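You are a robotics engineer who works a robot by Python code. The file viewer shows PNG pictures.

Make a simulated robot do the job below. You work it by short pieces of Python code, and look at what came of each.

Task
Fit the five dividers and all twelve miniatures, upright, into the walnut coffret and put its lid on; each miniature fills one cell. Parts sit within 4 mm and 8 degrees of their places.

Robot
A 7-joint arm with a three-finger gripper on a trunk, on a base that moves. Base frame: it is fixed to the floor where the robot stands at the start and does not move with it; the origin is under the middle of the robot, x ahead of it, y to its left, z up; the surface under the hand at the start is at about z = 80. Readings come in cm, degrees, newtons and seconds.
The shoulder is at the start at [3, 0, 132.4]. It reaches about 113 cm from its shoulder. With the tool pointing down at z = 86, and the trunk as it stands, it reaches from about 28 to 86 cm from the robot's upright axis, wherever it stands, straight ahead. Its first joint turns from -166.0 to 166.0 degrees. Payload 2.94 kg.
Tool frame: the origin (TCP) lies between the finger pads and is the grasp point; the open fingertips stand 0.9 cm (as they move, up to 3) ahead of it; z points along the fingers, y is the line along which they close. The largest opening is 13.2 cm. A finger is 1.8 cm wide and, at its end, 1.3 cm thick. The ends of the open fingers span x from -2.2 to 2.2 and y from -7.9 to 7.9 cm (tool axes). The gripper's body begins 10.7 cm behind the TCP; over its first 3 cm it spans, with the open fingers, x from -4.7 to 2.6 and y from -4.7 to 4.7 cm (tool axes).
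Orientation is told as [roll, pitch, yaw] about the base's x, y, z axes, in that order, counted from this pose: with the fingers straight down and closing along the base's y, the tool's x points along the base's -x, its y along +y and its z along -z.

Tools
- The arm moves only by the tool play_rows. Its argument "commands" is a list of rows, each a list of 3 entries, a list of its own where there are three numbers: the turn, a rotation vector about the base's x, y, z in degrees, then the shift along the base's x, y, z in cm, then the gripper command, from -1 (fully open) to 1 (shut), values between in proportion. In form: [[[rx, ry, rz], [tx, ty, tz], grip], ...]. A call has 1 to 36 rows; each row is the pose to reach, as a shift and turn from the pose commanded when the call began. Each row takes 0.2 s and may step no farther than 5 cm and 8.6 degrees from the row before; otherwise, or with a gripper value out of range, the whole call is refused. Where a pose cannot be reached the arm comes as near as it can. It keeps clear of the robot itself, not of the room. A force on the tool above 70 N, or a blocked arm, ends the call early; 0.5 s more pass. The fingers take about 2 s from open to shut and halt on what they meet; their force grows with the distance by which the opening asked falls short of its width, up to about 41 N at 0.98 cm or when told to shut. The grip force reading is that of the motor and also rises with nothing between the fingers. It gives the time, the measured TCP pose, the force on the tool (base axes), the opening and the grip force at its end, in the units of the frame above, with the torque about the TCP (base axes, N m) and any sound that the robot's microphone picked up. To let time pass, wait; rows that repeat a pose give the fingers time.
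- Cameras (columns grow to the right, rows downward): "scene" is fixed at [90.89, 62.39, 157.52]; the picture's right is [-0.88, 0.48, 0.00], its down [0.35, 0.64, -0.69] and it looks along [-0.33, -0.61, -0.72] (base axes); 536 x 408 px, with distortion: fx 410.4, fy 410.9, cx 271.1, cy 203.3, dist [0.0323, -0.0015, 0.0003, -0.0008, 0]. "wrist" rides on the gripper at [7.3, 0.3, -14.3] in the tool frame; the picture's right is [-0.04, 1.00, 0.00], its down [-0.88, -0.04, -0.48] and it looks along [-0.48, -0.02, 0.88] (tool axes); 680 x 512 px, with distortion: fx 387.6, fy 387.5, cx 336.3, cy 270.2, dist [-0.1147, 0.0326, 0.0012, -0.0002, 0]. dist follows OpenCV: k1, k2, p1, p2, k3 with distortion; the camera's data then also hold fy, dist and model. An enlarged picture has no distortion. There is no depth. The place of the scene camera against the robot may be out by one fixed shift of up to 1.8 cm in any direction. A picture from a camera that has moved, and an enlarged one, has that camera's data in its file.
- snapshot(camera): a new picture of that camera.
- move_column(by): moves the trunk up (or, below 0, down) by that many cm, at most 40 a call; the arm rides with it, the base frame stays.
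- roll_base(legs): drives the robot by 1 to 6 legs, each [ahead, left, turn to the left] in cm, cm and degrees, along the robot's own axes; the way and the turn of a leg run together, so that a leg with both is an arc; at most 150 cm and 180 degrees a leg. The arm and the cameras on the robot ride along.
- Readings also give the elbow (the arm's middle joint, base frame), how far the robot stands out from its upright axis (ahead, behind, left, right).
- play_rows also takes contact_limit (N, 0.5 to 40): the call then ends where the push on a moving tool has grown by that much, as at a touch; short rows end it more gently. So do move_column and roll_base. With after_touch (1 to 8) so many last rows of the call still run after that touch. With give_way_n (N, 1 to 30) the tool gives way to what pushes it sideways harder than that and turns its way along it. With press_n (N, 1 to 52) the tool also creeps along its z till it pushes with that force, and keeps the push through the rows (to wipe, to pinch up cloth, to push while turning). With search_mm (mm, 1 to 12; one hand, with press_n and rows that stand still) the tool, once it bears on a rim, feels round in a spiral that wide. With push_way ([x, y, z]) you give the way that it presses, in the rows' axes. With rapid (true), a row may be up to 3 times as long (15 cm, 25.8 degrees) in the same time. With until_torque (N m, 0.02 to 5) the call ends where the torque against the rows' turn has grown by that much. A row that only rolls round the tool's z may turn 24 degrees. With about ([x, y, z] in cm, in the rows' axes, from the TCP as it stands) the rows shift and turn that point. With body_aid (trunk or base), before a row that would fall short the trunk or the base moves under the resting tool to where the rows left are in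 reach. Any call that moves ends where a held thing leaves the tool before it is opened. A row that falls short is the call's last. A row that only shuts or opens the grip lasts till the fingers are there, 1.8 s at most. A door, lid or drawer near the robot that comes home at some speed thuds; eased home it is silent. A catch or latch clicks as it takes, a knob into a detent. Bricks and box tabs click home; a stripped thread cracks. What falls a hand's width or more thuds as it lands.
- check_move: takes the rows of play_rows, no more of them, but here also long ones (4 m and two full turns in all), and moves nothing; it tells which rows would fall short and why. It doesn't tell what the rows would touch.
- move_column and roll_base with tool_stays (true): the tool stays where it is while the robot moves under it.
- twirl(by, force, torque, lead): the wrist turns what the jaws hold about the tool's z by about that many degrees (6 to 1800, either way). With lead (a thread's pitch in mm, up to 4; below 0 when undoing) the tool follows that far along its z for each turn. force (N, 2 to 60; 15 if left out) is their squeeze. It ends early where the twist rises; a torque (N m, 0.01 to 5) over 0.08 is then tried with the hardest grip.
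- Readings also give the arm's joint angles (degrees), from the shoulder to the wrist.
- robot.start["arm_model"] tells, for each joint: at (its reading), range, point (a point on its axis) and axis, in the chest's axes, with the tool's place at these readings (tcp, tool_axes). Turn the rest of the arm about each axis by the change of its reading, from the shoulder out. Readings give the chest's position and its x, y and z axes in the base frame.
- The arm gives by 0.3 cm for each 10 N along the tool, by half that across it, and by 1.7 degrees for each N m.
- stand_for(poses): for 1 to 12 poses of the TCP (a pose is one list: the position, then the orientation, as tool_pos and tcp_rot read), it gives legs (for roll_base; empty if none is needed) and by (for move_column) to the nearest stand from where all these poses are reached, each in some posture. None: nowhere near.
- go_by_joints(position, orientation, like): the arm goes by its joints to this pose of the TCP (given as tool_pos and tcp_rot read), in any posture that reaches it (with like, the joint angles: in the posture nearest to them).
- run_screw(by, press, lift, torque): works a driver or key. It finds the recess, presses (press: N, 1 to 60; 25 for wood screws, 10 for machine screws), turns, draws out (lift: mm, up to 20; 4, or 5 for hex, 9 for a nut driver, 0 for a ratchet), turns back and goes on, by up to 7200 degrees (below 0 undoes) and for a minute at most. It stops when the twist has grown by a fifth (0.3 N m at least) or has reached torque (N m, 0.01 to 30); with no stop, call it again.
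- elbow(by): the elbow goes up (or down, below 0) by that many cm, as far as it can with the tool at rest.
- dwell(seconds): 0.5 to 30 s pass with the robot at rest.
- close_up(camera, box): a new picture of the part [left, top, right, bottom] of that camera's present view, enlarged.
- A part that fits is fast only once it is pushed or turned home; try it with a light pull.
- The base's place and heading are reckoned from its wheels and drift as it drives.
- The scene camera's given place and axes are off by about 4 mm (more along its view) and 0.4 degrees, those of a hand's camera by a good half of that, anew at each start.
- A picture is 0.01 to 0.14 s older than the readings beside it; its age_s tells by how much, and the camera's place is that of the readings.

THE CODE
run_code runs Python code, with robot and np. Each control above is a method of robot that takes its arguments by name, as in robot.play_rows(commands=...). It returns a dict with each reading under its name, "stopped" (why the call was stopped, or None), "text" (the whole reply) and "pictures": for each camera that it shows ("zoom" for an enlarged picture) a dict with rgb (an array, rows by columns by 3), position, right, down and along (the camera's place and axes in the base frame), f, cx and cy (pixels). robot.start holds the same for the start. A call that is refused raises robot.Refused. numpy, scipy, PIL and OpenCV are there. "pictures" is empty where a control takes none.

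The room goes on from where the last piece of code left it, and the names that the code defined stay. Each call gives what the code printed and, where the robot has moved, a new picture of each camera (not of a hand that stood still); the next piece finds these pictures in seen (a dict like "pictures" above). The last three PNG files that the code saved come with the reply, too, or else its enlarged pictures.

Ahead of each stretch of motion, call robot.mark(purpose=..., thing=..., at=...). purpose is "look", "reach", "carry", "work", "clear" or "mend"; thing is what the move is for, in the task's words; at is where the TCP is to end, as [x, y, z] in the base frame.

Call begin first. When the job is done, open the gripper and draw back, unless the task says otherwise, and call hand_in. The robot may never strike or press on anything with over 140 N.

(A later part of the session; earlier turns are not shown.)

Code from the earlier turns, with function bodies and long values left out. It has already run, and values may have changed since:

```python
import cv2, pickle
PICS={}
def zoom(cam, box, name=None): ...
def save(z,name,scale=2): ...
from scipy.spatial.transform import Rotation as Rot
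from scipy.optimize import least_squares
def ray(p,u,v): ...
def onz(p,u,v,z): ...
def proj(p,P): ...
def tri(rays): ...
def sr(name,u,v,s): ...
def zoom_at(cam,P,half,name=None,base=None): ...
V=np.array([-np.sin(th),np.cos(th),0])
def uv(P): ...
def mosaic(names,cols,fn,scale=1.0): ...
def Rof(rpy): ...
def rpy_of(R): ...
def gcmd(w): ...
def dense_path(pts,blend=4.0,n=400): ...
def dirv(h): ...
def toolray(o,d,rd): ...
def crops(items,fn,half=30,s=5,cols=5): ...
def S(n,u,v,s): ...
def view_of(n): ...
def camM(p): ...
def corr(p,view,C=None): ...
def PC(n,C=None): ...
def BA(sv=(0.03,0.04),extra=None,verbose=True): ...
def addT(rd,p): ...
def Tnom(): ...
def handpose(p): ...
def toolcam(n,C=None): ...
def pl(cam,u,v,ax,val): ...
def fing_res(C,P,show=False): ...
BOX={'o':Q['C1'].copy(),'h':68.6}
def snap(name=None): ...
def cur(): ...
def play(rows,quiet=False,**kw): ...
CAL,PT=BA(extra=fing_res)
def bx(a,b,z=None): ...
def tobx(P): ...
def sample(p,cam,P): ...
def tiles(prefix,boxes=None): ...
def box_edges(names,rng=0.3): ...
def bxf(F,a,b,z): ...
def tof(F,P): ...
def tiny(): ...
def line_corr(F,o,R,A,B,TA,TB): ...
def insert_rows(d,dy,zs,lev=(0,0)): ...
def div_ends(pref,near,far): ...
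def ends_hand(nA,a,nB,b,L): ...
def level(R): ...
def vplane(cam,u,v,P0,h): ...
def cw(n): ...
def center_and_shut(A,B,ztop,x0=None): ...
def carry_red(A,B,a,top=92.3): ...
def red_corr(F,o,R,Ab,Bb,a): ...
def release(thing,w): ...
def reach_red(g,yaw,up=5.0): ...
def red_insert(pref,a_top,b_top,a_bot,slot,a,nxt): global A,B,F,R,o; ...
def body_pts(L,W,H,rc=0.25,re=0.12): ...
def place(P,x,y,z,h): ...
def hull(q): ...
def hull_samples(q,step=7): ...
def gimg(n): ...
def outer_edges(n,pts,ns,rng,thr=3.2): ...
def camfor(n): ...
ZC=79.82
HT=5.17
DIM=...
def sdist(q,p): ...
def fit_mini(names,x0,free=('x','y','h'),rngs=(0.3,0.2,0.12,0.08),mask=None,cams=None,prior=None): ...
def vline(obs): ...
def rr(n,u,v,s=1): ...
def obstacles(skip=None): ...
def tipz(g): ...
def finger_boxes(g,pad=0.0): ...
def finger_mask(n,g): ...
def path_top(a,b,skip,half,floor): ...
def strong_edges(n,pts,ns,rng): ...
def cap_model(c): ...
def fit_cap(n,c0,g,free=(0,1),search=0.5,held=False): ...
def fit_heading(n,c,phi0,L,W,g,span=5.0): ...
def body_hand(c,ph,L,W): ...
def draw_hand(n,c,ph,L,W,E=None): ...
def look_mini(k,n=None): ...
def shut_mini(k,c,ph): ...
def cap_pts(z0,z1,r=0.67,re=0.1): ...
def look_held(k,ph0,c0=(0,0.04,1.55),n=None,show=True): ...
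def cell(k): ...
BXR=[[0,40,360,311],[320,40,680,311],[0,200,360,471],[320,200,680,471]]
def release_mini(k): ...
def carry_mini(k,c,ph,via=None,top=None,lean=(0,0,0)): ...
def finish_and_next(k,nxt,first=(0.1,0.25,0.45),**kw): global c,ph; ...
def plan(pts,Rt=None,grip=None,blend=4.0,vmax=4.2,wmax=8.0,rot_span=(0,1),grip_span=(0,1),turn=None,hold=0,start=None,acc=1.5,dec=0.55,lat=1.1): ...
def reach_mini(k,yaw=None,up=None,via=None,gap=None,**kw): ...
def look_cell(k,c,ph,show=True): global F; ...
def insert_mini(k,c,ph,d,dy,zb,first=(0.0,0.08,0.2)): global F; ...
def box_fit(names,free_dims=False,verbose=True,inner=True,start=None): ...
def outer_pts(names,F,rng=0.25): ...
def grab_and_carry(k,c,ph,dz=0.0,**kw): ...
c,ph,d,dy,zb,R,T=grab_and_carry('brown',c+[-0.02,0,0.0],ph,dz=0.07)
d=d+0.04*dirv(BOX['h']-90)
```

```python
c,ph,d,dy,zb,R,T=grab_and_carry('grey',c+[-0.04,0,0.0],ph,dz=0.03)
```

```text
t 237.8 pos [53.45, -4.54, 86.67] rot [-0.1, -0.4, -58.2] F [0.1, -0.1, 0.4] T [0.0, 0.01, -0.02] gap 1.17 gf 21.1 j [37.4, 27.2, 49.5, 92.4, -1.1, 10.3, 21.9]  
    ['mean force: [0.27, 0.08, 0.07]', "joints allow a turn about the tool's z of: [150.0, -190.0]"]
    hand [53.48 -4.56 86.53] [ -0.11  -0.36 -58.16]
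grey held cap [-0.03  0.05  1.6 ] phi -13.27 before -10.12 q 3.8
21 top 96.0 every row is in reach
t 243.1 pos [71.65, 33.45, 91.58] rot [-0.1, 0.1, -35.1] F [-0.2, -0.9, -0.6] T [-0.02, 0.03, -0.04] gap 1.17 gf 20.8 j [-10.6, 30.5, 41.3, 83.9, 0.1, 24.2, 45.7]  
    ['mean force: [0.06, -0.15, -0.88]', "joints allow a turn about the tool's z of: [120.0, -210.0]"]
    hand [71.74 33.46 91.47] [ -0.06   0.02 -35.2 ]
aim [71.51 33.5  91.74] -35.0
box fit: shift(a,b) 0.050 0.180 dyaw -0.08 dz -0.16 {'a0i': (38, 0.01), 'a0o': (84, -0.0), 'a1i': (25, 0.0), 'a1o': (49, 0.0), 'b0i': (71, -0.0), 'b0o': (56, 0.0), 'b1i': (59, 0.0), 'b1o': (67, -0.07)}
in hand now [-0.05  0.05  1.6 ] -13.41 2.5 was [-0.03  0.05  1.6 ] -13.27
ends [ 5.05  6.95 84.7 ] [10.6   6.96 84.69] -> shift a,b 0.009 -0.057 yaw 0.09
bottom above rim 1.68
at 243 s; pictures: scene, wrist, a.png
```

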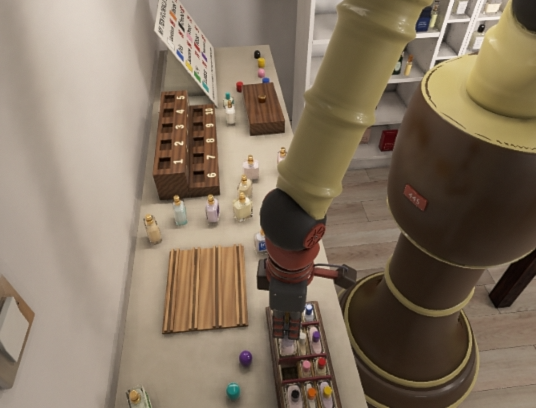

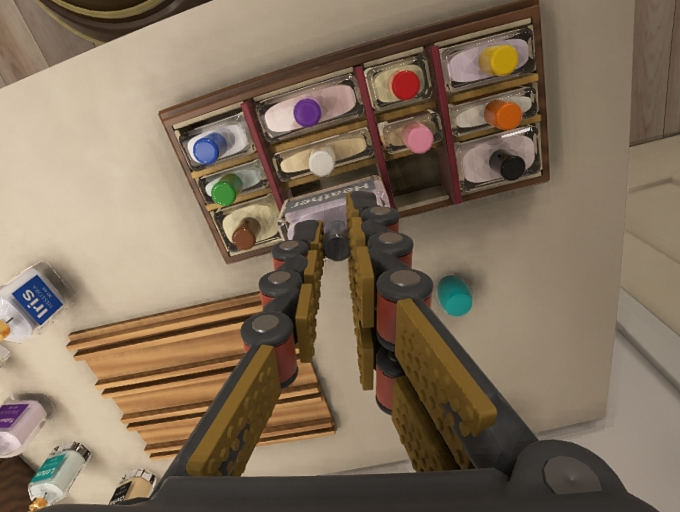

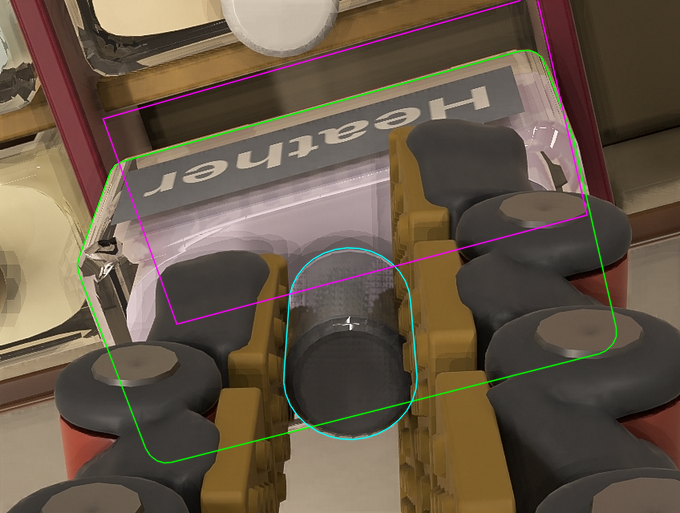

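```python
s0=PC('s0'); P=vplane(s0,154.5,31,-27*V,-21.3); print('card top corner',uv(P))
assert uv(P)[0]>72
d=d+0.04*dirv(BOX['h']-90)
finish_and_next('grey','teal',first=(0.08,0.2,0.4),gap=3.3)
```

```text
card top corner [ 78.74 -27.   106.  ]
t 246.8 pos [71.61, 33.53, 87.49] rot [-0.1, 0.1, -35.1] F [0.2, 0.2, -0.7] T [0.04, 0.0, -0.01] gap 1.17 gf 20.4 j [-10.7, 35.0, 42.2, 81.1, 0.1, 21.4, 45.8] STOP stopped in row 16: the force on the tool changed by as much as was asked; the commanded pose now lies on the row's line, as far along as the tool got
    ["joints allow a turn about the tool's z of: [120.0, -210.0]", "stopped in row 16: the force on the tool changed by as much as was asked; the commanded pose now lies on the row's line, as far along as the tool got"]
    hand [71.47 33.47 87.51] [ -0.07   0.08 -35.11]
foot in box [7.87 6.88] cell (7.83, 6.9) depth below rim 2.41
    ['mean force: [-0.53, 0.02, -0.34]', "joints allow a turn about the tool's z of: [120.0, -210.0]"]
released gap 1.97 [-0.5, 0.3, 0.2]
29 top 92.7 every row is in reach
t 254.1 pos [46.13, -47.31, 86.54] rot [0.1, 0.0, -55.5] F [0.2, 0.5, 0.6] T [0.0, -0.01, 0.01] gap 3.3 gf 0.1 j [68.0, 64.0, 22.7, 46.9, 0.2, 46.0, -12.4]  
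    ["joints allow a turn about the tool's z of: [180.0, -160.0]"]
    hand [ 46.2  -47.28  86.51] [  0.21  -0.07 -55.7 ]
aim [ 46.13 -47.48  86.54] -55.8
teal cap in hand [-0.18 -0.23  1.53] expected [-0.13 -0.11  1.53] phi -9.72 expected -9.86 q 2.0
at 254 s; pictures: scene, wrist, a.png
```

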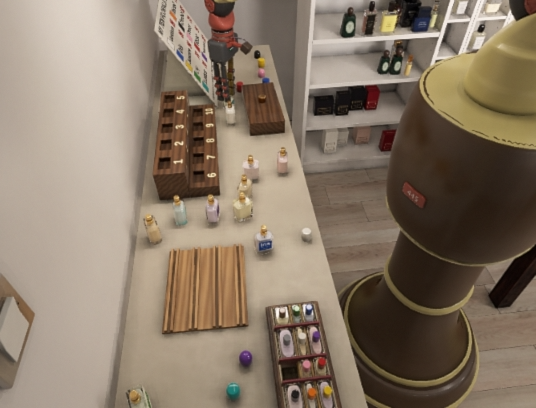

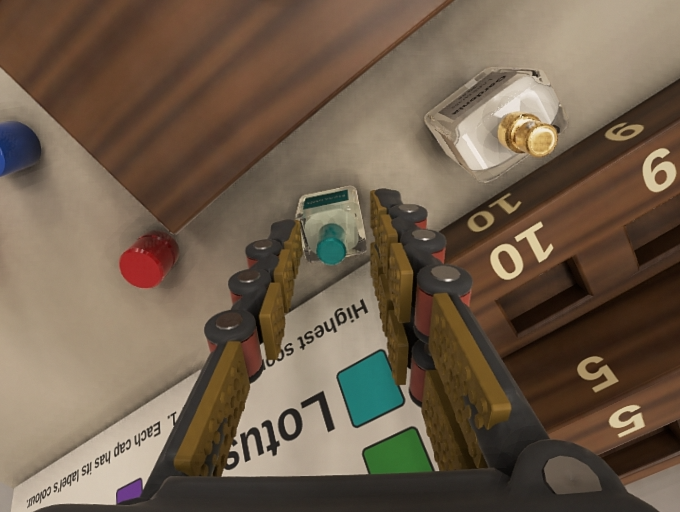

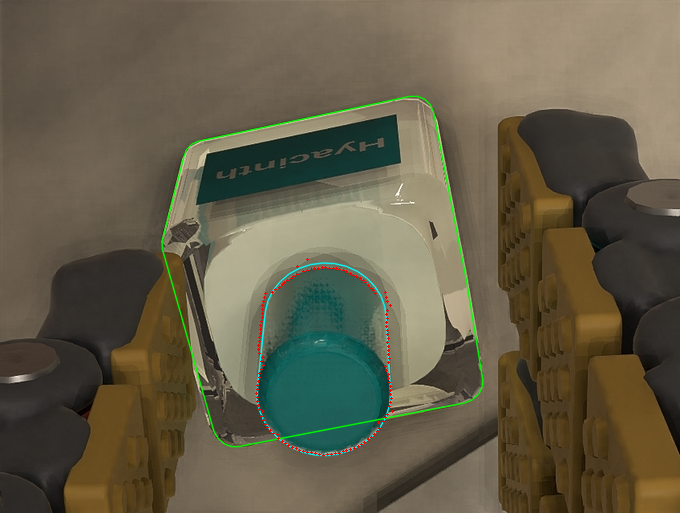

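```python
zoom('wrist',[0,0,330,248],'w72_lidA'); zoom('wrist',[200,0,480,210],'w72_lidB')
c,ph,d,dy,zb,R,T=grab_and_carry('teal',c+[-0.01,0,0.02],ph,dz=0.08)
```

```text
t 255.8 pos [46.13, -47.6, 86.54] rot [0.1, 0.3, -55.6] F [-0.4, -0.2, -0.3] T [-0.01, -0.01, 0.0] gap 1.2 gf 22.7 j [68.1, 64.7, 22.1, 46.2, 0.0, 47.0, -12.4]  
    ['mean force: [-0.23, 0.18, 0.01]', "joints allow a turn about the tool's z of: [180.0, -160.0]"]
    hand [ 46.02 -47.68  86.57] [  0.14   0.29 -55.55]
teal held cap [0.04 0.05 1.61] phi -10.90 before -9.72 q 2.4
33 top 96.0 every row is in reach
t 263.2 pos [73.64, 38.08, 91.53] rot [0.0, 0.0, -33.0] F [-0.3, -0.8, -0.6] T [0.01, 0.0, -0.02] gap 1.2 gf 22.7 j [-14.7, 33.3, 39.5, 80.0, 0.1, 26.8, 47.7]  
    ['mean force: [0.11, -0.03, -0.61]', "joints allow a turn about the tool's z of: [120.0, -220.0]"]
    hand [73.53 38.04 91.49] [  0.08   0.04 -33.09]
aim [73.43 38.13 91.75] -32.6
box fit: shift(a,b) 0.067 0.089 dyaw -0.16 dz -0.13 {'a0i': (8, -0.0), 'a0o': (92, 0.0), 'a1i': (44, 0.01), 'a1o': (24, 0.0), 'b0i': (91, -0.01), 'b0o': (76, -0.0), 'b1i': (100, -0.0), 'b1o': (92, -0.07)}
in hand now [0.   0.04 1.61] -11.33 1.3 was [0.04 0.05 1.61] -10.9
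ends [11.18  6.95 84.7 ] [14.31  6.96 84.71] -> shift a,b 0.102 -0.054 yaw 0.13
bottom above rim 1.67
at 263 s; pictures: scene, wrist, a.png
```

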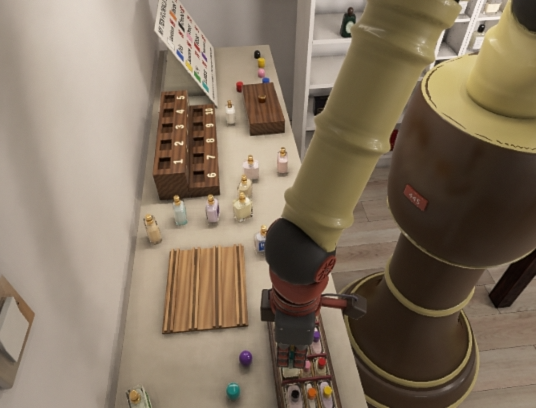

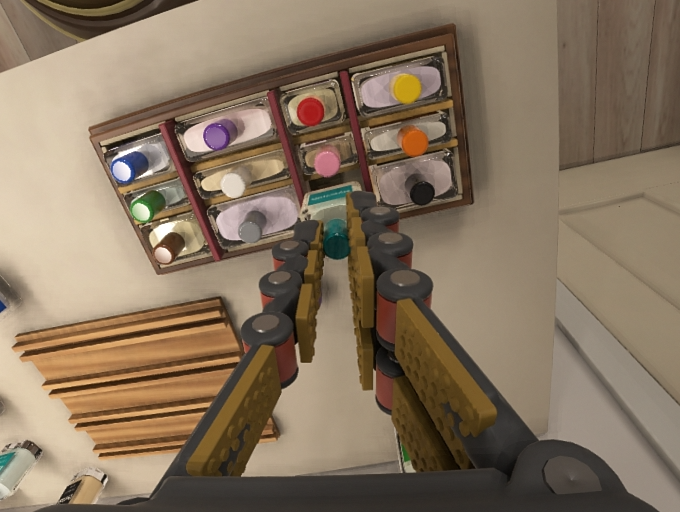

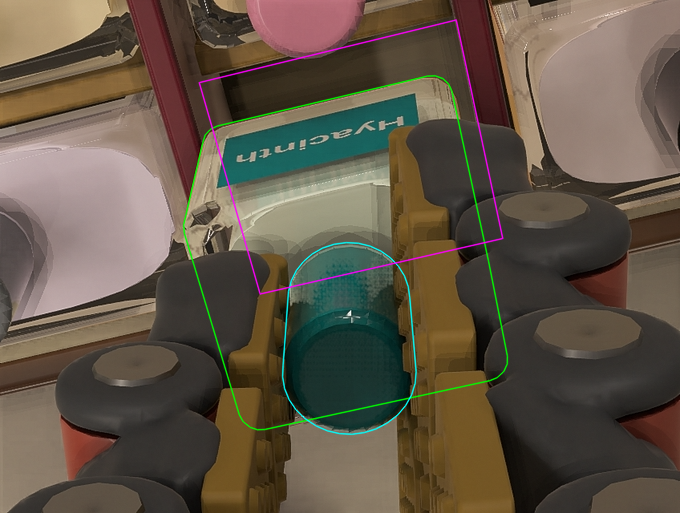

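```python
d=d+0.04*dirv(BOX['h']-90)-0.02*dirv(BOX['h'])
finish_and_next('teal',None,first=(0.05,0.15,0.35))
z=zoom('wrist',[60,0,520,346],'w80_all'); F=box_fit(tiles('w80',BXR)); cam=cw('w80_all'); im=z['rgb'].copy()
for k in DIM:
    P=bxf(F,*cell(k),F['o'][2]-2.42+HT); a=np.linspace(0,2*np.pi,30)
    cv2.polylines(im,[np.round(proj(cam,P+np.c_[.65*np.cos(a),.65*np.sin(a),0*a-.05])*8).astype(np.int32)],True,(0,255,0),1,cv2.LINE_AA,3)
save(im,'a.png',1.8)
mosaic(['w70_lid','w71_lid','w72_lidA','w72_lidB'],2,'b.png',0.9)
```

```text
t 266.9 pos [73.43, 38.2, 87.57] rot [-0.1, 0.1, -32.5] F [0.6, -0.2, 0.1] T [0.01, 0.02, 0.01] gap 1.2 gf 22.4 j [-14.9, 37.8, 40.3, 77.4, -0.1, 24.3, 47.6] STOP stopped in row 16: the force on the tool changed by as much as was asked; the commanded pose now lies on the row's line, as far along as the tool got
    ["joints allow a turn about the tool's z of: [120.0, -220.0]", "stopped in row 16: the force on the tool changed by as much as was asked; the commanded pose now lies on the row's line, as far along as the tool got"]
    hand [73.36 38.18 87.47] [ -0.06  -0.13 -32.49]
foot in box [12.87  6.78] cell (12.85, 6.9) depth below rim 2.37
    ['mean force: [-0.1, -0.28, 0.21]', "joints allow a turn about the tool's z of: [120.0, -220.0]"]
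released gap 1.94 [0.4, 0.5, 0.0]
box fit: shift(a,b) 0.017 0.034 dyaw -0.11 dz -0.15 {'a0i': (14, -0.11), 'a0o': (68, 0.01), 'a1i': (50, 0.01), 'a1o': (52, 0.0), 'b0i': (86, -0.01), 'b0o': (72, -0.0), 'b1i': (73, -0.0), 'b1o': (104, -0.01)}
at 268 s; pictures: scene, wrist, a.png, b.png
```

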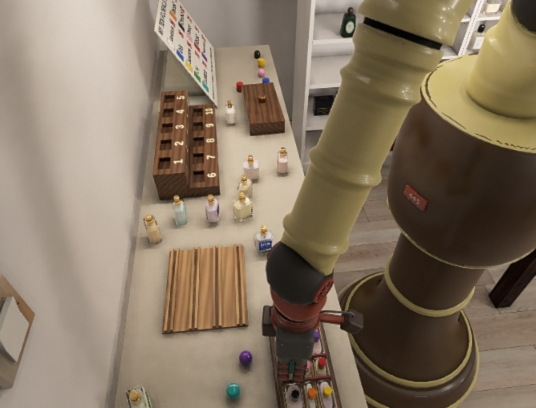

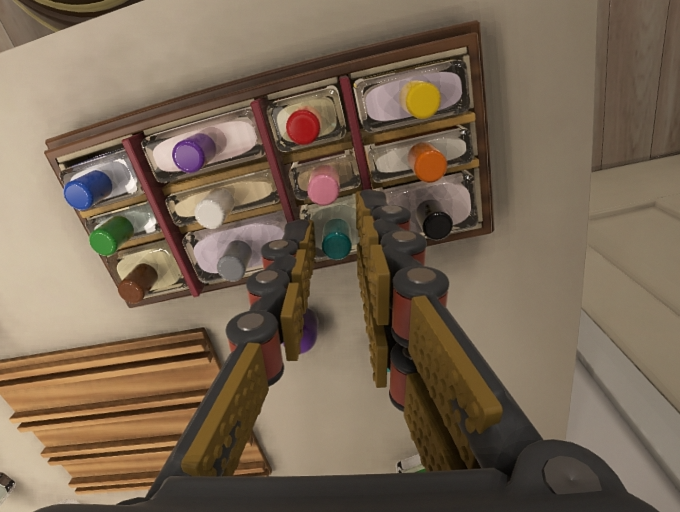

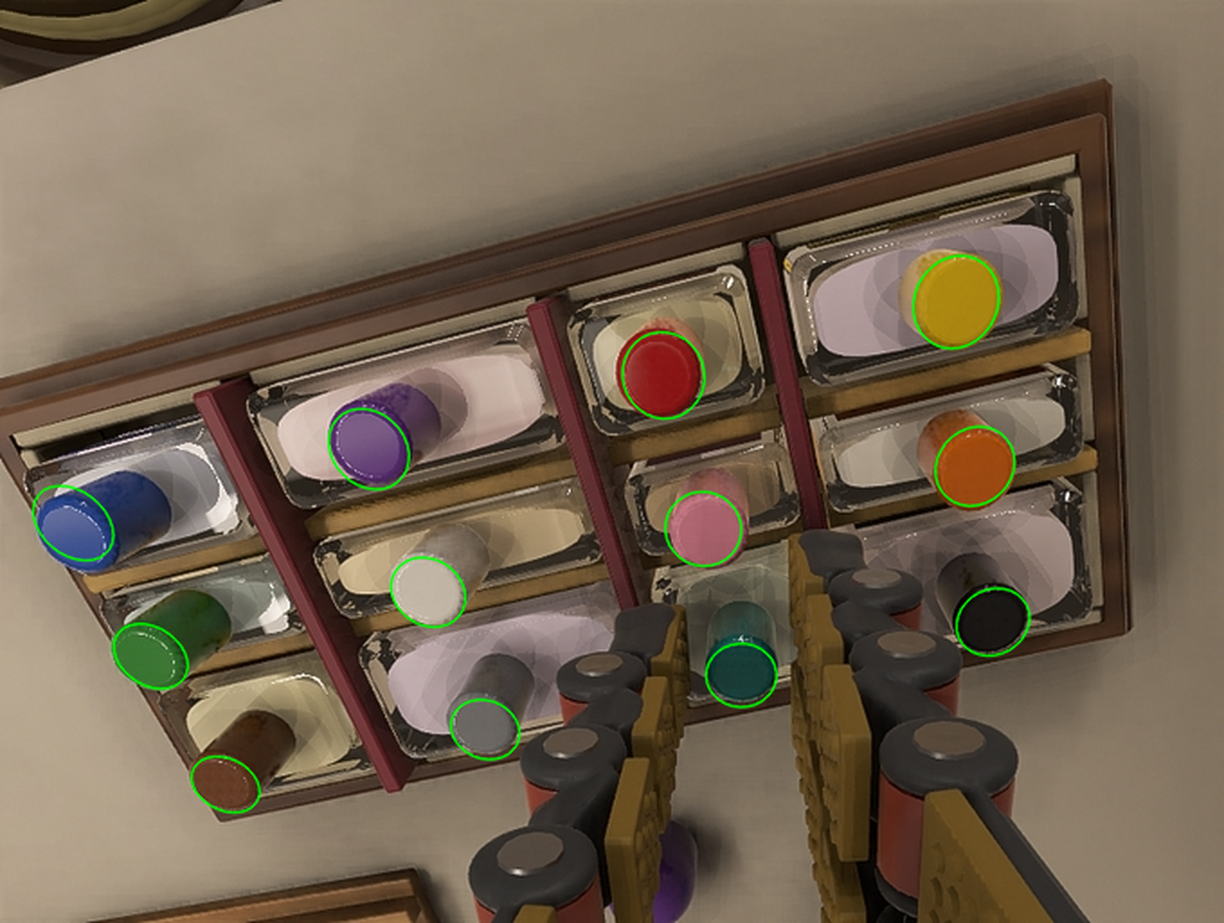

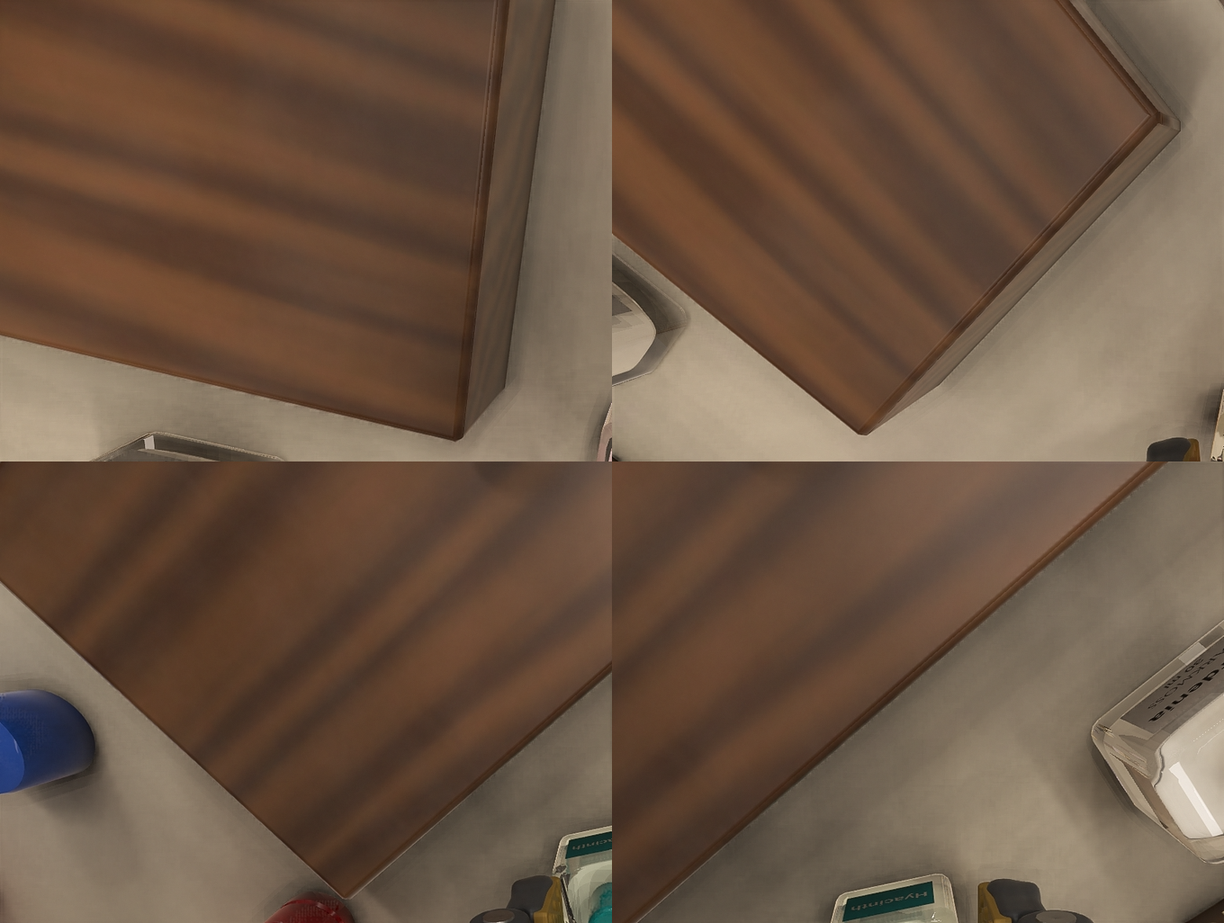

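```python
zl=84.45
c1=onz(cw('w71_lid'),(1160-612)/.9,115/.9,zl); c2=onz(cw('w71_lid'),(863-612)/.9,433/.9,zl); c2b=onz(cw('w70_lid'),457/.9,438/.9,zl); c3=onz(cw('w72_lidA'),347/.9,(897-460.8)/.9,zl)
print(c1,c2,c2b,c3,np.linalg.norm(c1-c2),np.linalg.norm(c3-c2))
hl=np.degrees(np.arctan2(*((c2+c2b)/2-c3)[1::-1])); ctr=(c1+c3)/2; print('heading',hl,'centre',ctr,'knob',PT['knob'])
print('foot',onz(cw('w71_lid'),(1181-612)/.9,127/.9,ZC+.1),onz(cw('w70_lid'),505/.9,386/.9,ZC+.1))
KN=np.r_[(ctr[:2]+PT['knob'][:2])/2,87.85]
o,R=cur(); top=93.2
robot.mark(purpose='reach',thing='lid',at=list(KN))
L=np.linalg.norm((KN-o)[:2])+2*top-o[2]-KN[2]
rows=plan([np.r_[o[:2],top],np.r_[KN[:2],top],KN],Rof([0,0,hl-90]),grip=gcmd(4.6),blend=[2.6,2.6],grip_span=(2.5/L,1),rot_span=(4/L,1-6/L),vmax=4.5,hold=1)
ch=robot.check_move(commands=rows)['text']; print(len(rows),ch); assert 'every row is in reach' in ch
r=play(rows); print(KN)
save(zoom('wrist',[260,175,410,288],'w81_k'),'a.png',1)
```

```text
[ 36.99 -26.25  84.45] [ 46.89 -29.84  84.45] [ 46.85 -29.86  84.45] [ 39.6  -50.69  84.45] 10.527623803489316 22.085100341514433
heading 70.76997114213215 centre [ 38.3  -38.47  84.45] knob [ 38.44 -38.39  86.46]
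foot [ 37.06 -26.27  79.92] [ 46.85 -29.78  79.92]
29 every row is in reach
t 274.6 pos [38.23, -38.43, 87.76] rot [0.2, -0.4, -19.5] F [0.7, -0.1, 0.0] T [-0.01, -0.01, -0.03] gap 4.54 gf 0.0 j [71.5, 45.7, 34.6, 67.2, 0.7, 32.1, -52.7]  
    ["joints allow a turn about the tool's z of: [220.0, -120.0]"]
    hand [ 38.26 -38.41  87.76] [  0.23  -0.26 -19.36]
[ 38.37 -38.43  87.85]
at 275 s; pictures: scene, wrist, a.png
```

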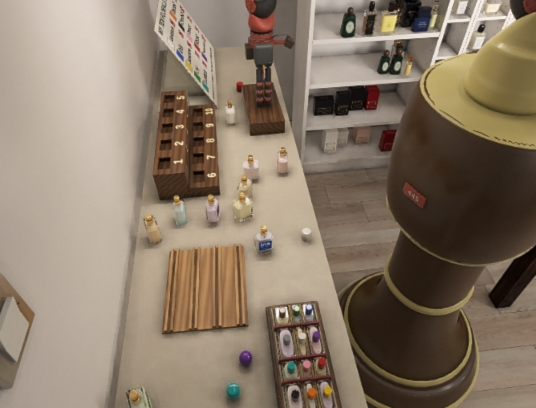

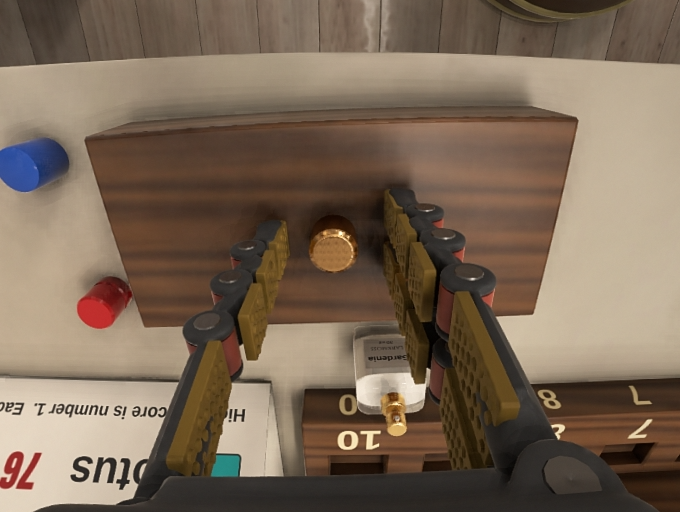

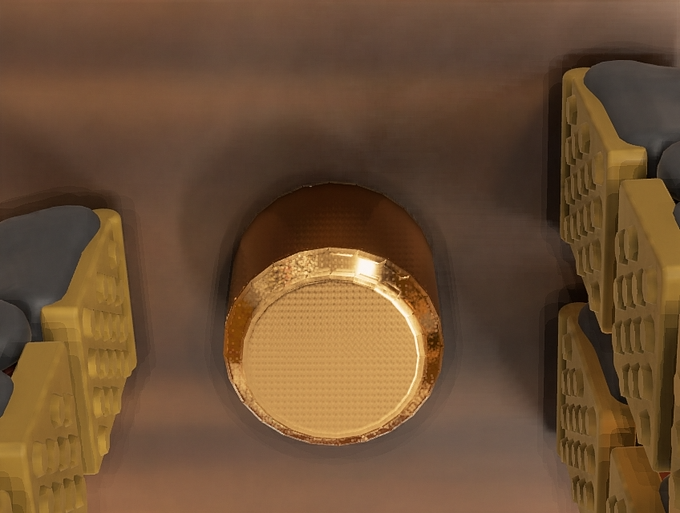

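```python
LB={'A':[70,95,184,181],'B':[490,85,604,171],'C':[100,270,214,356],'D':[470,260,584,346]}
def lid_zooms(pref,LB=LB):
    for k,b in LB.items(): zoom('wrist',b,f'{pref}_{k}')
    mosaic([f'{pref}_{k}' for k in LB],2,'a.png',1)
lid_zooms('w81')
```

```text
at 275 s; pictures: a.png
```

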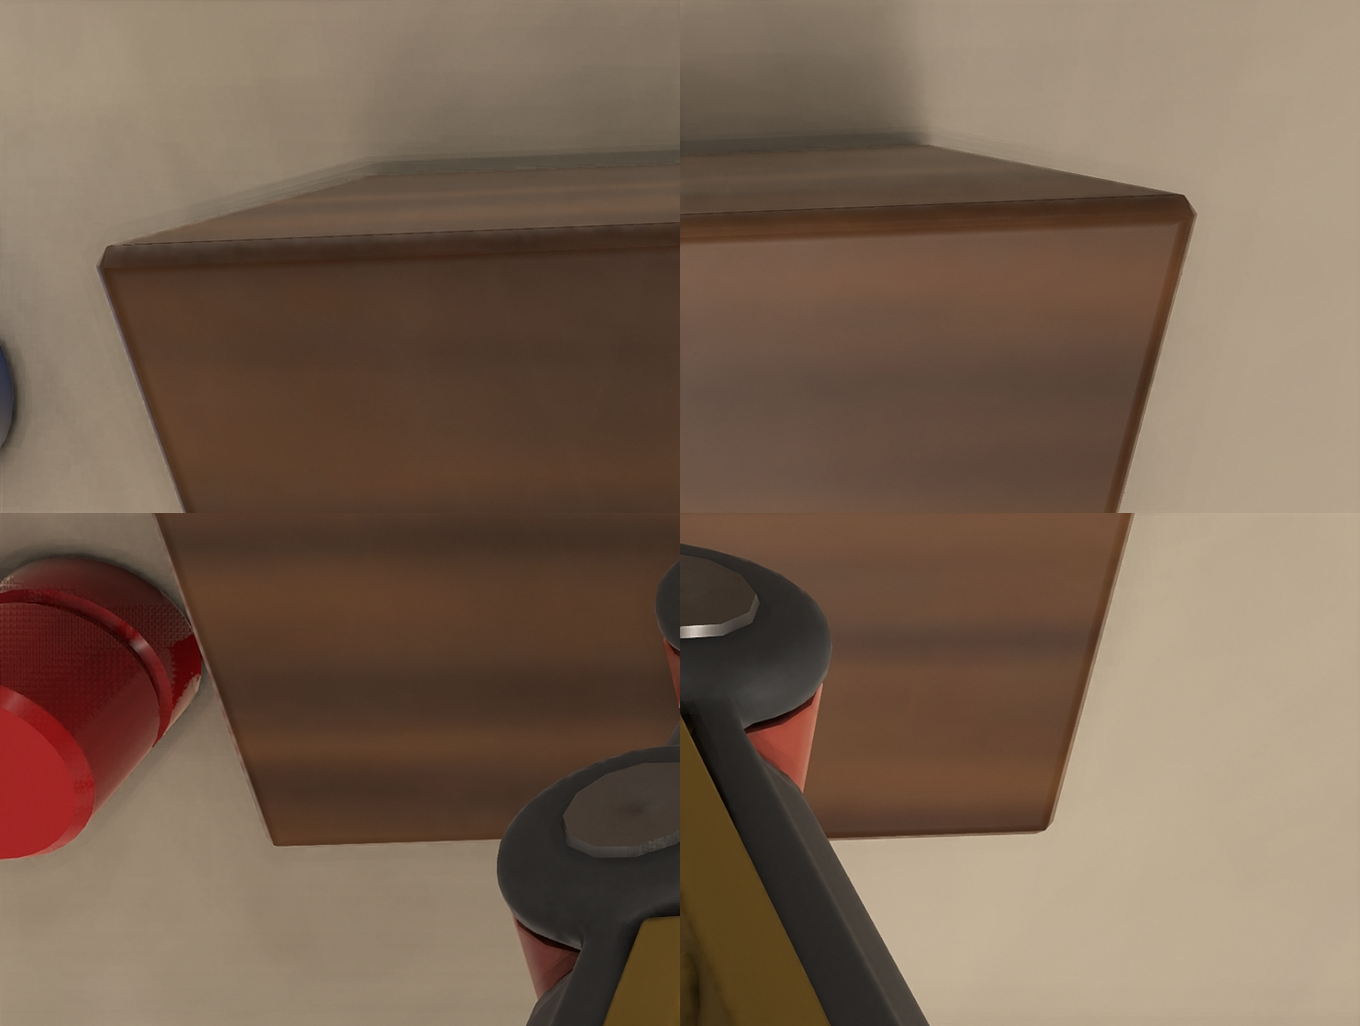

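```python
def lid_fit(obs,x0,free):
    """x: centre of top (3), rotvec deg (3), LL, LW, H ; lid axes = hand axes. obs: (pic,u,v,edge)"""
    x=np.array(x0,float); cams={n:toolcam(n) for n in {o_[0] for o_ in obs}}
    def edge(e,x):
        LL,LW,H=x[6:9]; a,b,ch=LW/2,LL/2,0.14
        E={'left':([a,-b,ch],[-a,-b,ch]),'right':([a,b,ch],[-a,b,ch]),'near':([a,-b,ch],[a,b,ch]),'far':([-a,-b,ch],[-a,b,ch]),'bot':([a,-b,H],[a,b,H]),'vl':([a,-b,ch],[a,-b,H]),'vr':([a,b,ch],[a,b,H]),'cl':([a,-b,H],[-a,-b,H]),'cr':([a,b,H],[-a,b,H])}[e]
        return np.array(E)@Rot.from_rotvec(np.radians(x[3:6])).as_matrix().T+x[:3]
    def res(y):
        xx=x.copy(); xx[free]=y; r=[]
        for n,u,v,e in obs:
            p,q=proj(cams[n],edge(e,xx)); t=(q-p)/np.linalg.norm(q-p); r.append((u-p[0])*t[1]-(v-p[1])*t[0])
        return np.array(r)
    s=least_squares(res,x[free]); x[free]=s.x; print('lid',x,'rms px %.2f'%np.sqrt(np.mean(s.fun**2))); return x
def lobs(p): return [(p+'_A',98,268,'left'),(p+'_A',184,510,'left'),(p+'_C',156,2,'left'),(p+'_C',271,330,'left'),(p+'_B',516,216,'right'),(p+'_B',441,510,'right'),(p+'_D',452,2,'right'),(p+'_D',374,308,'right'),
 (p+'_A',110,246,'near'),(p+'_A',670,223,'near'),(p+'_B',10,214,'near'),(p+'_B',500,195,'near'),(p+'_C',280,334,'far'),(p+'_C',495,327,'far'),(p+'_D',155,326,'far'),(p+'_D',362,319,'far'),
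 (p+'_A',380,176,'bot'),(p+'_A',670,164,'bot'),(p+'_B',10,155,'bot'),(p+'_B',240,145,'bot'),(p+'_A',372,176,'cl'),(p+'_B',250,145,'cr')]
X=lid_fit(lobs('w81'),[0,0,3.3,0,0,0,22.25,10.66,4.65],[0,1,2,3,4,5,7,8])
o,R=cur(); print('lid top z',(o+R@X[:3])[2],'foot z',(o+R@X[:3])[2]-X[8], 'hand tilt',rpy_of(R))
print('knob top',pl(toolcam('w81_k'),333,359,2,X[2]-1.95))
kc=pl(toolcam('w81_k'),333,359,2,X[2]-1.95)
dl=R@np.array([(kc[0]+X[0])/2,(kc[1]+X[1])/2-0.04,X[2]-3.3]); lv=level(R)*0.7; rv=[float(lv[0]),float(lv[1]),0.0]; dl=list(map(float,dl)); print(dl)
assert np.abs(dl).max()<0.5
r=play([[rv,dl,gcmd(3.6)],[rv,dl,gcmd(3.0)],[rv,dl,gcmd(2.5)],[rv,dl,gcmd(0.9)]])
lid_zooms('w82')
```

```text
lid [-0.06 -0.12  3.24  0.13  0.14  0.33 22.25 10.64  4.81] rms px 1.37
lid top z 84.52544161737696 foot z 79.71929357201594 hand tilt [  0.23  -0.26 -19.36]
knob top [-0.11 -0.12  1.29]
[0.02721973498858885, -0.17988021949625635, 0.06253676440531487]
t 276.8 pos [38.34, -38.53, 87.96] rot [0.2, 0.1, -19.5] F [-0.6, 0.6, 0.8] T [-0.01, -0.03, -0.04] gap 2.13 gf 37.1 j [71.4, 45.9, 34.4, 66.9, 0.1, 32.6, -51.9]  
    ['mean force: [-0.01, -0.14, 0.16]', "joints allow a turn about the tool's z of: [220.0, -120.0]"]
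    hand [ 38.28 -38.56  87.93] [  0.09   0.03 -19.52]
at 277 s; pictures: scene, wrist, a.png
```

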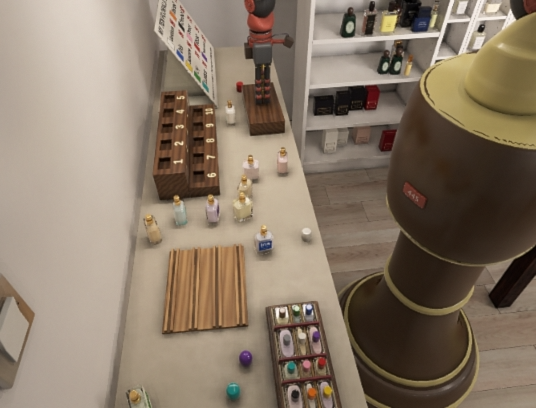

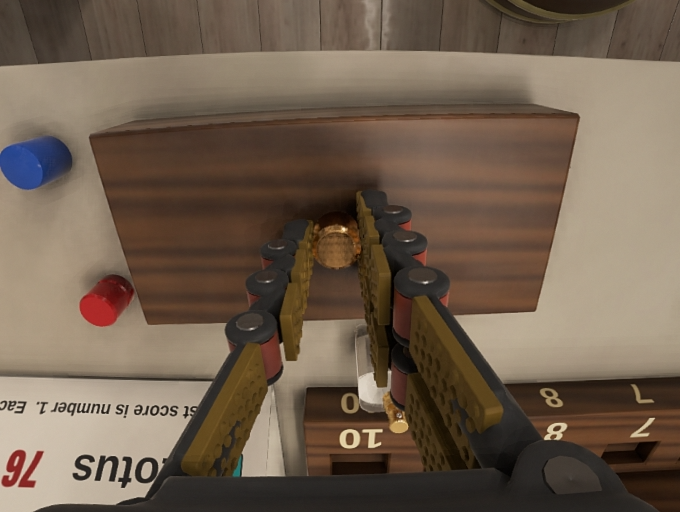

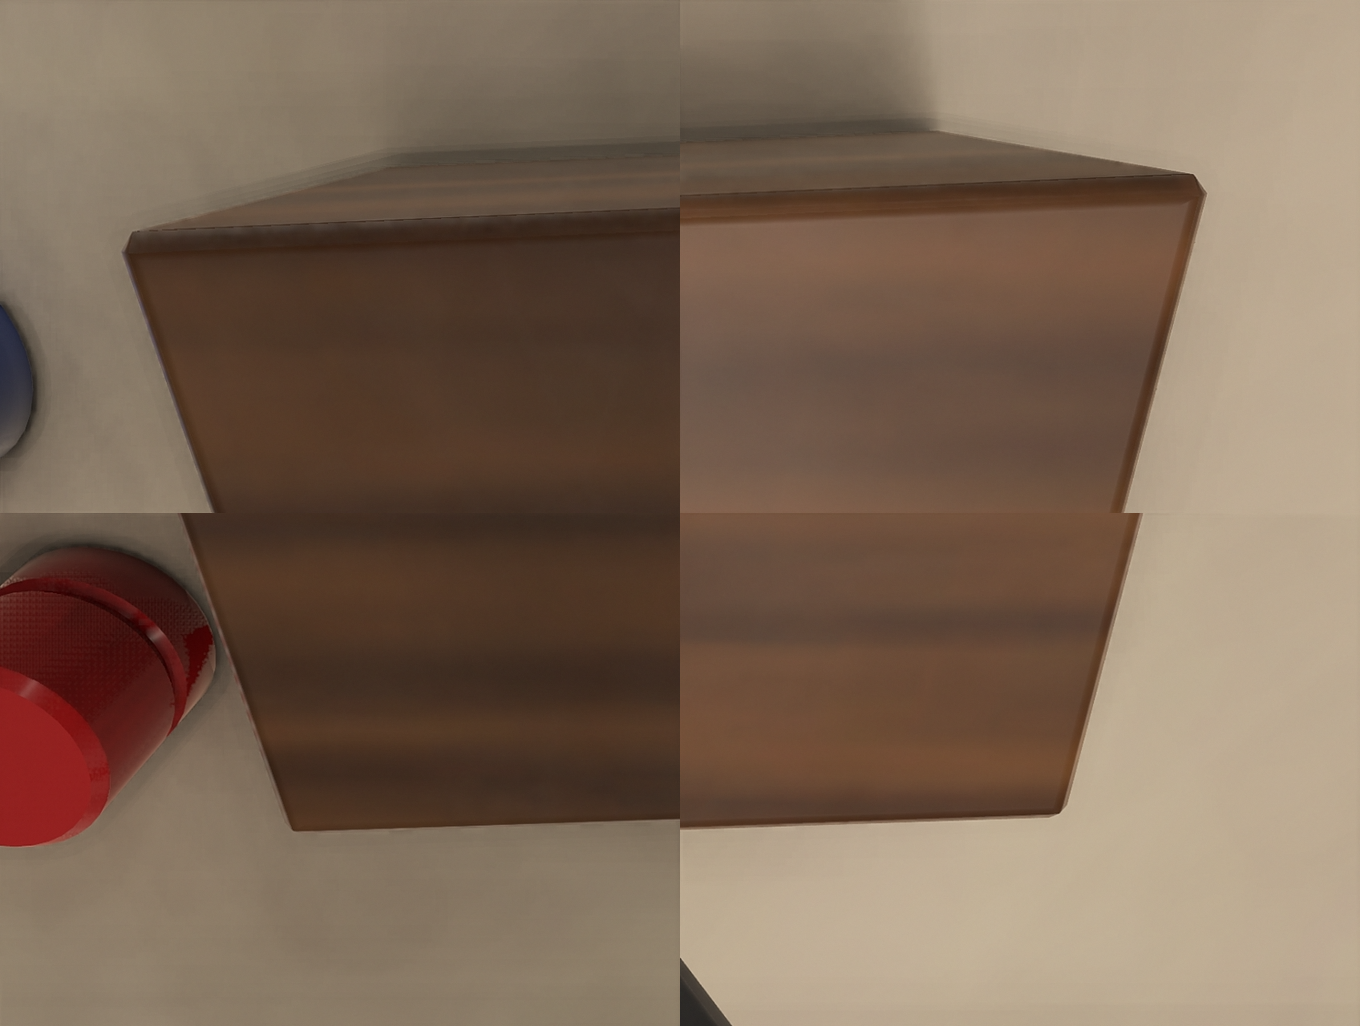

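```python
p='w82'
ob=[(p+'_A',123,254,'left'),(p+'_A',212,510,'left'),(p+'_C',182,2,'left'),(p+'_C',290,314,'left'),(p+'_B',526,195,'right'),(p+'_B',448,510,'right'),(p+'_D',461,2,'right'),(p+'_D',388,292,'right'),
 (p+'_A',136,232,'near'),(p+'_A',670,208,'near'),(p+'_B',10,196,'near'),(p+'_B',510,174,'near'),(p+'_C',300,319,'far'),(p+'_C',670,307,'far'),(p+'_D',10,315,'far'),(p+'_D',375,303,'far'),
 (p+'_A',395,168,'bot'),(p+'_A',670,155,'bot'),(p+'_B',10,143,'bot'),(p+'_B',250,131,'bot'),(p+'_A',388,168,'cl'),(p+'_B',261,131,'cr')]
X=lid_fit(ob,X,[0,1,2,3,4,5]); X[8]=4.75
o,R=cur(); Rl=Rot.from_rotvec(np.radians(X[3:6])).as_matrix()
BOX['o']=BOX['o']+0.04*dirv(BOX['h'])+0.06*dirv(BOX['h']-90); BOX['h']-=0.11; BOX['o'][2]=BOX['zr']=83.1; BOX['zl']=83.0
Rt=Rof([0,0,BOX['h']-90])@Rl.T; bot=X[:3]+Rl@[0,0,X[8]]
hov=bx(BOX['L']/2,BOX['W']/2,BOX['zr']+1.6)-Rt@bot; top=97.6
robot.mark(purpose='carry',thing='lid',at=list(hov-[0,0,2.75]))
L=np.linalg.norm((hov-o)[:2])+2*top-o[2]-hov[2]
rows=plan([np.r_[o[:2],top],np.r_[hov[:2],top],hov],Rt,blend=[4.5,2.6],rot_span=(8/L,0.8),vmax=4.3,acc=1.0,hold=1)
ch=robot.check_move(commands=rows)['text']; print(len(rows),ch,hov,rpy_of(Rt)); assert 'every row is in reach' in ch
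r=play(rows)
LB2={'A':[70,85,184,171],'B':[490,75,604,161],'C':[100,270,214,356],'D':[470,260,584,346]}
lid_zooms('w83',LB2); save(zoom('scene',[245,285,375,384],'s83'),'b.png',1.6)
```

```text
lid [ 0.05  0.02  3.37  0.02 -0.09  0.18 22.25 10.64  4.81] rms px 1.57
30 every row is in reach [70.17 36.58 92.82] [  0.02   0.09 -21.62]
t 283.8 pos [70.28, 36.44, 92.86] rot [0.1, 0.1, -21.0] F [0.6, -0.3, -1.5] T [0.01, -0.01, 0.0] gap 2.13 gf 41.1 j [-14.0, 28.2, 41.6, 85.5, 0.2, 24.4, 35.0]  
    ["joints allow a turn about the tool's z of: [130.0, -200.0]"]
    hand [70.26 36.38 92.78] [  0.05   0.08 -21.07]
at 284 s; pictures: scene, wrist, a.png, b.png
```

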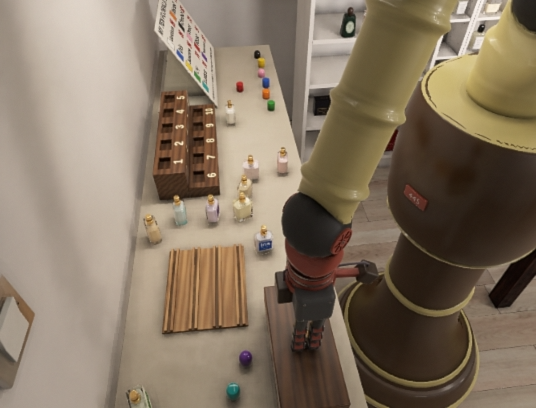

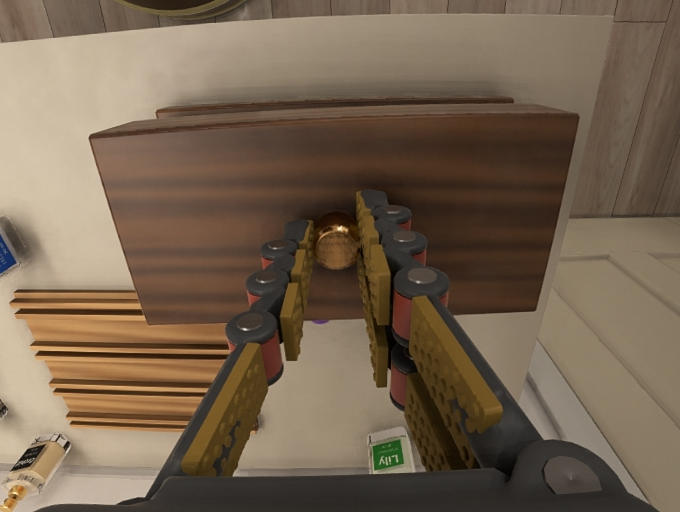

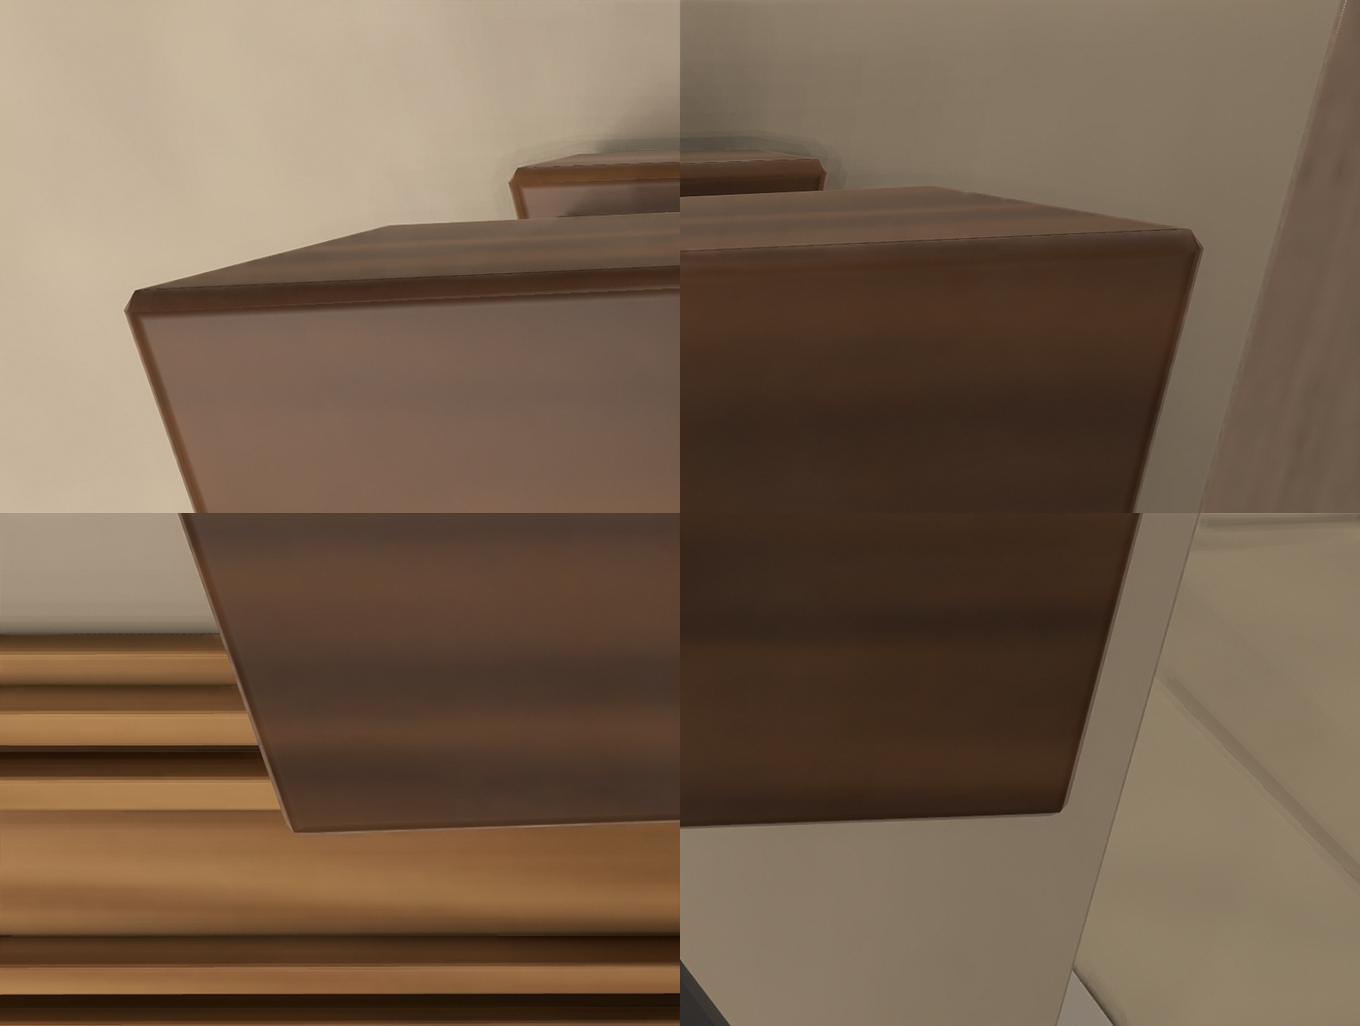

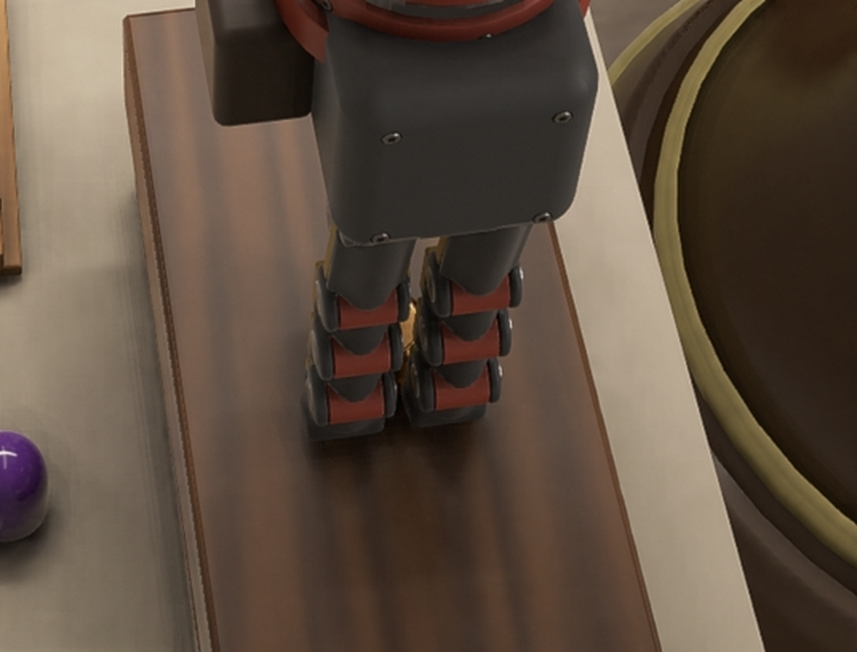

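```python
p='w83'
ob=[(p+'_A',125,310,'left'),(p+'_A',193,510,'left'),(p+'_C',179,2,'left'),(p+'_C',291,315,'left'),(p+'_B',523,249,'right'),(p+'_B',458,510,'right'),(p+'_D',460,2,'right'),(p+'_D',387,291,'right'),
 (p+'_A',137,290,'near'),(p+'_A',670,265,'near'),(p+'_B',10,251,'near'),(p+'_B',506,229,'near'),(p+'_C',300,320,'far'),(p+'_C',670,308,'far'),(p+'_D',10,314,'far'),(p+'_D',375,301,'far'),
 (p+'_A',397,226,'bot'),(p+'_A',670,212,'bot'),(p+'_B',10,197,'bot'),(p+'_B',250,187,'bot'),(p+'_A',390,226,'cl'),(p+'_B',259,187,'cr')]
X[8]=4.81; X=lid_fit(ob,X,[0,1,2,3,4,5])
o,R=handpose(PICS[p+'_A'])
def box_in_hand(ob,o,R):
    Rb=R.T@Rof([0,0,BOX['h']-90]); c0=R.T@(bx(BOX['L']/2,BOX['W']/2,BOX['zr']-1.13)-o)
    x0=np.r_[c0,np.degrees(Rot.from_matrix(Rb).as_rotvec()),22.25,10.66,1.8]; print('expected',x0[:6])
    return lid_fit(ob,x0,[0,1,2,5])
Y=box_in_hand([(p+'_A',520,168,'near'),(p+'_A',670,162,'near'),(p+'_B',10,164,'near'),(p+'_B',132,159,'near'),(p+'_A',509,183,'left'),(p+'_A',517,217,'left'),(p+'_B',146,174,'right'),(p+'_B',143,189,'right')],o,R)
def lid_corr(X,Y,o,R):
    Rl=Rot.from_rotvec(np.radians(X[3:6])).as_matrix(); Rb=Rot.from_rotvec(np.radians(Y[3:6])).as_matrix()
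    bot=X[:3]+Rl@[0,0,4.75]; Rw=R@Rb@Rl.T@R.T
    d=R@Y[:3]-Rw@(R@bot); rv=np.degrees(Rot.from_matrix(Rw).as_rotvec())
    print('shift a,b %.3f %.3f down to seat %.2f'%(d@dirv(BOX['h']),d@dirv(BOX['h']-90),-d[2]),'turn',rv); return d,rv
d,rv=lid_corr(X,Y,o,R); tiny()
```

```text
lid [ 0.05  0.02  3.37  0.05 -0.04  0.12 22.25 10.64  4.81] rms px 1.73
expected [ 0.18  0.17 10.81  0.05 -0.08  0.73]
lid [ 0.2   0.03 10.8   0.05 -0.08  0.67 22.25 10.66  1.8 ] rms px 0.31
shift a,b 0.020 -0.166 down to seat 2.69 turn [-0.01 -0.03 -0.55]
at 284 s; pictures: t.png
```

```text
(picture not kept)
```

```python
dd=d-0.03*dirv(BOX['h']-90)
r=play(insert_rows(dd,rv[2]*0.8,[0.15,0.45,0.8,1.05,1.15,1.15]),contact_limit=4)
LB3={'A':[70,85,184,171],'B':[490,75,604,161]}
lid_zooms('w84',LB3)
```

```text
t 285.1 pos [70.29, 36.5, 91.7] rot [-0.1, 0.1, -21.5] F [0.3, 0.3, -1.1] T [0.01, 0.01, 0.0] gap 2.13 gf 41.0 j [-14.0, 29.4, 42.1, 84.9, 0.1, 23.4, 35.6]  
    ["joints allow a turn about the tool's z of: [130.0, -200.0]"]
    hand [70.02 36.57 91.69] [  0.03   0.12 -21.59]
at 285 s; pictures: scene, wrist, a.png
```

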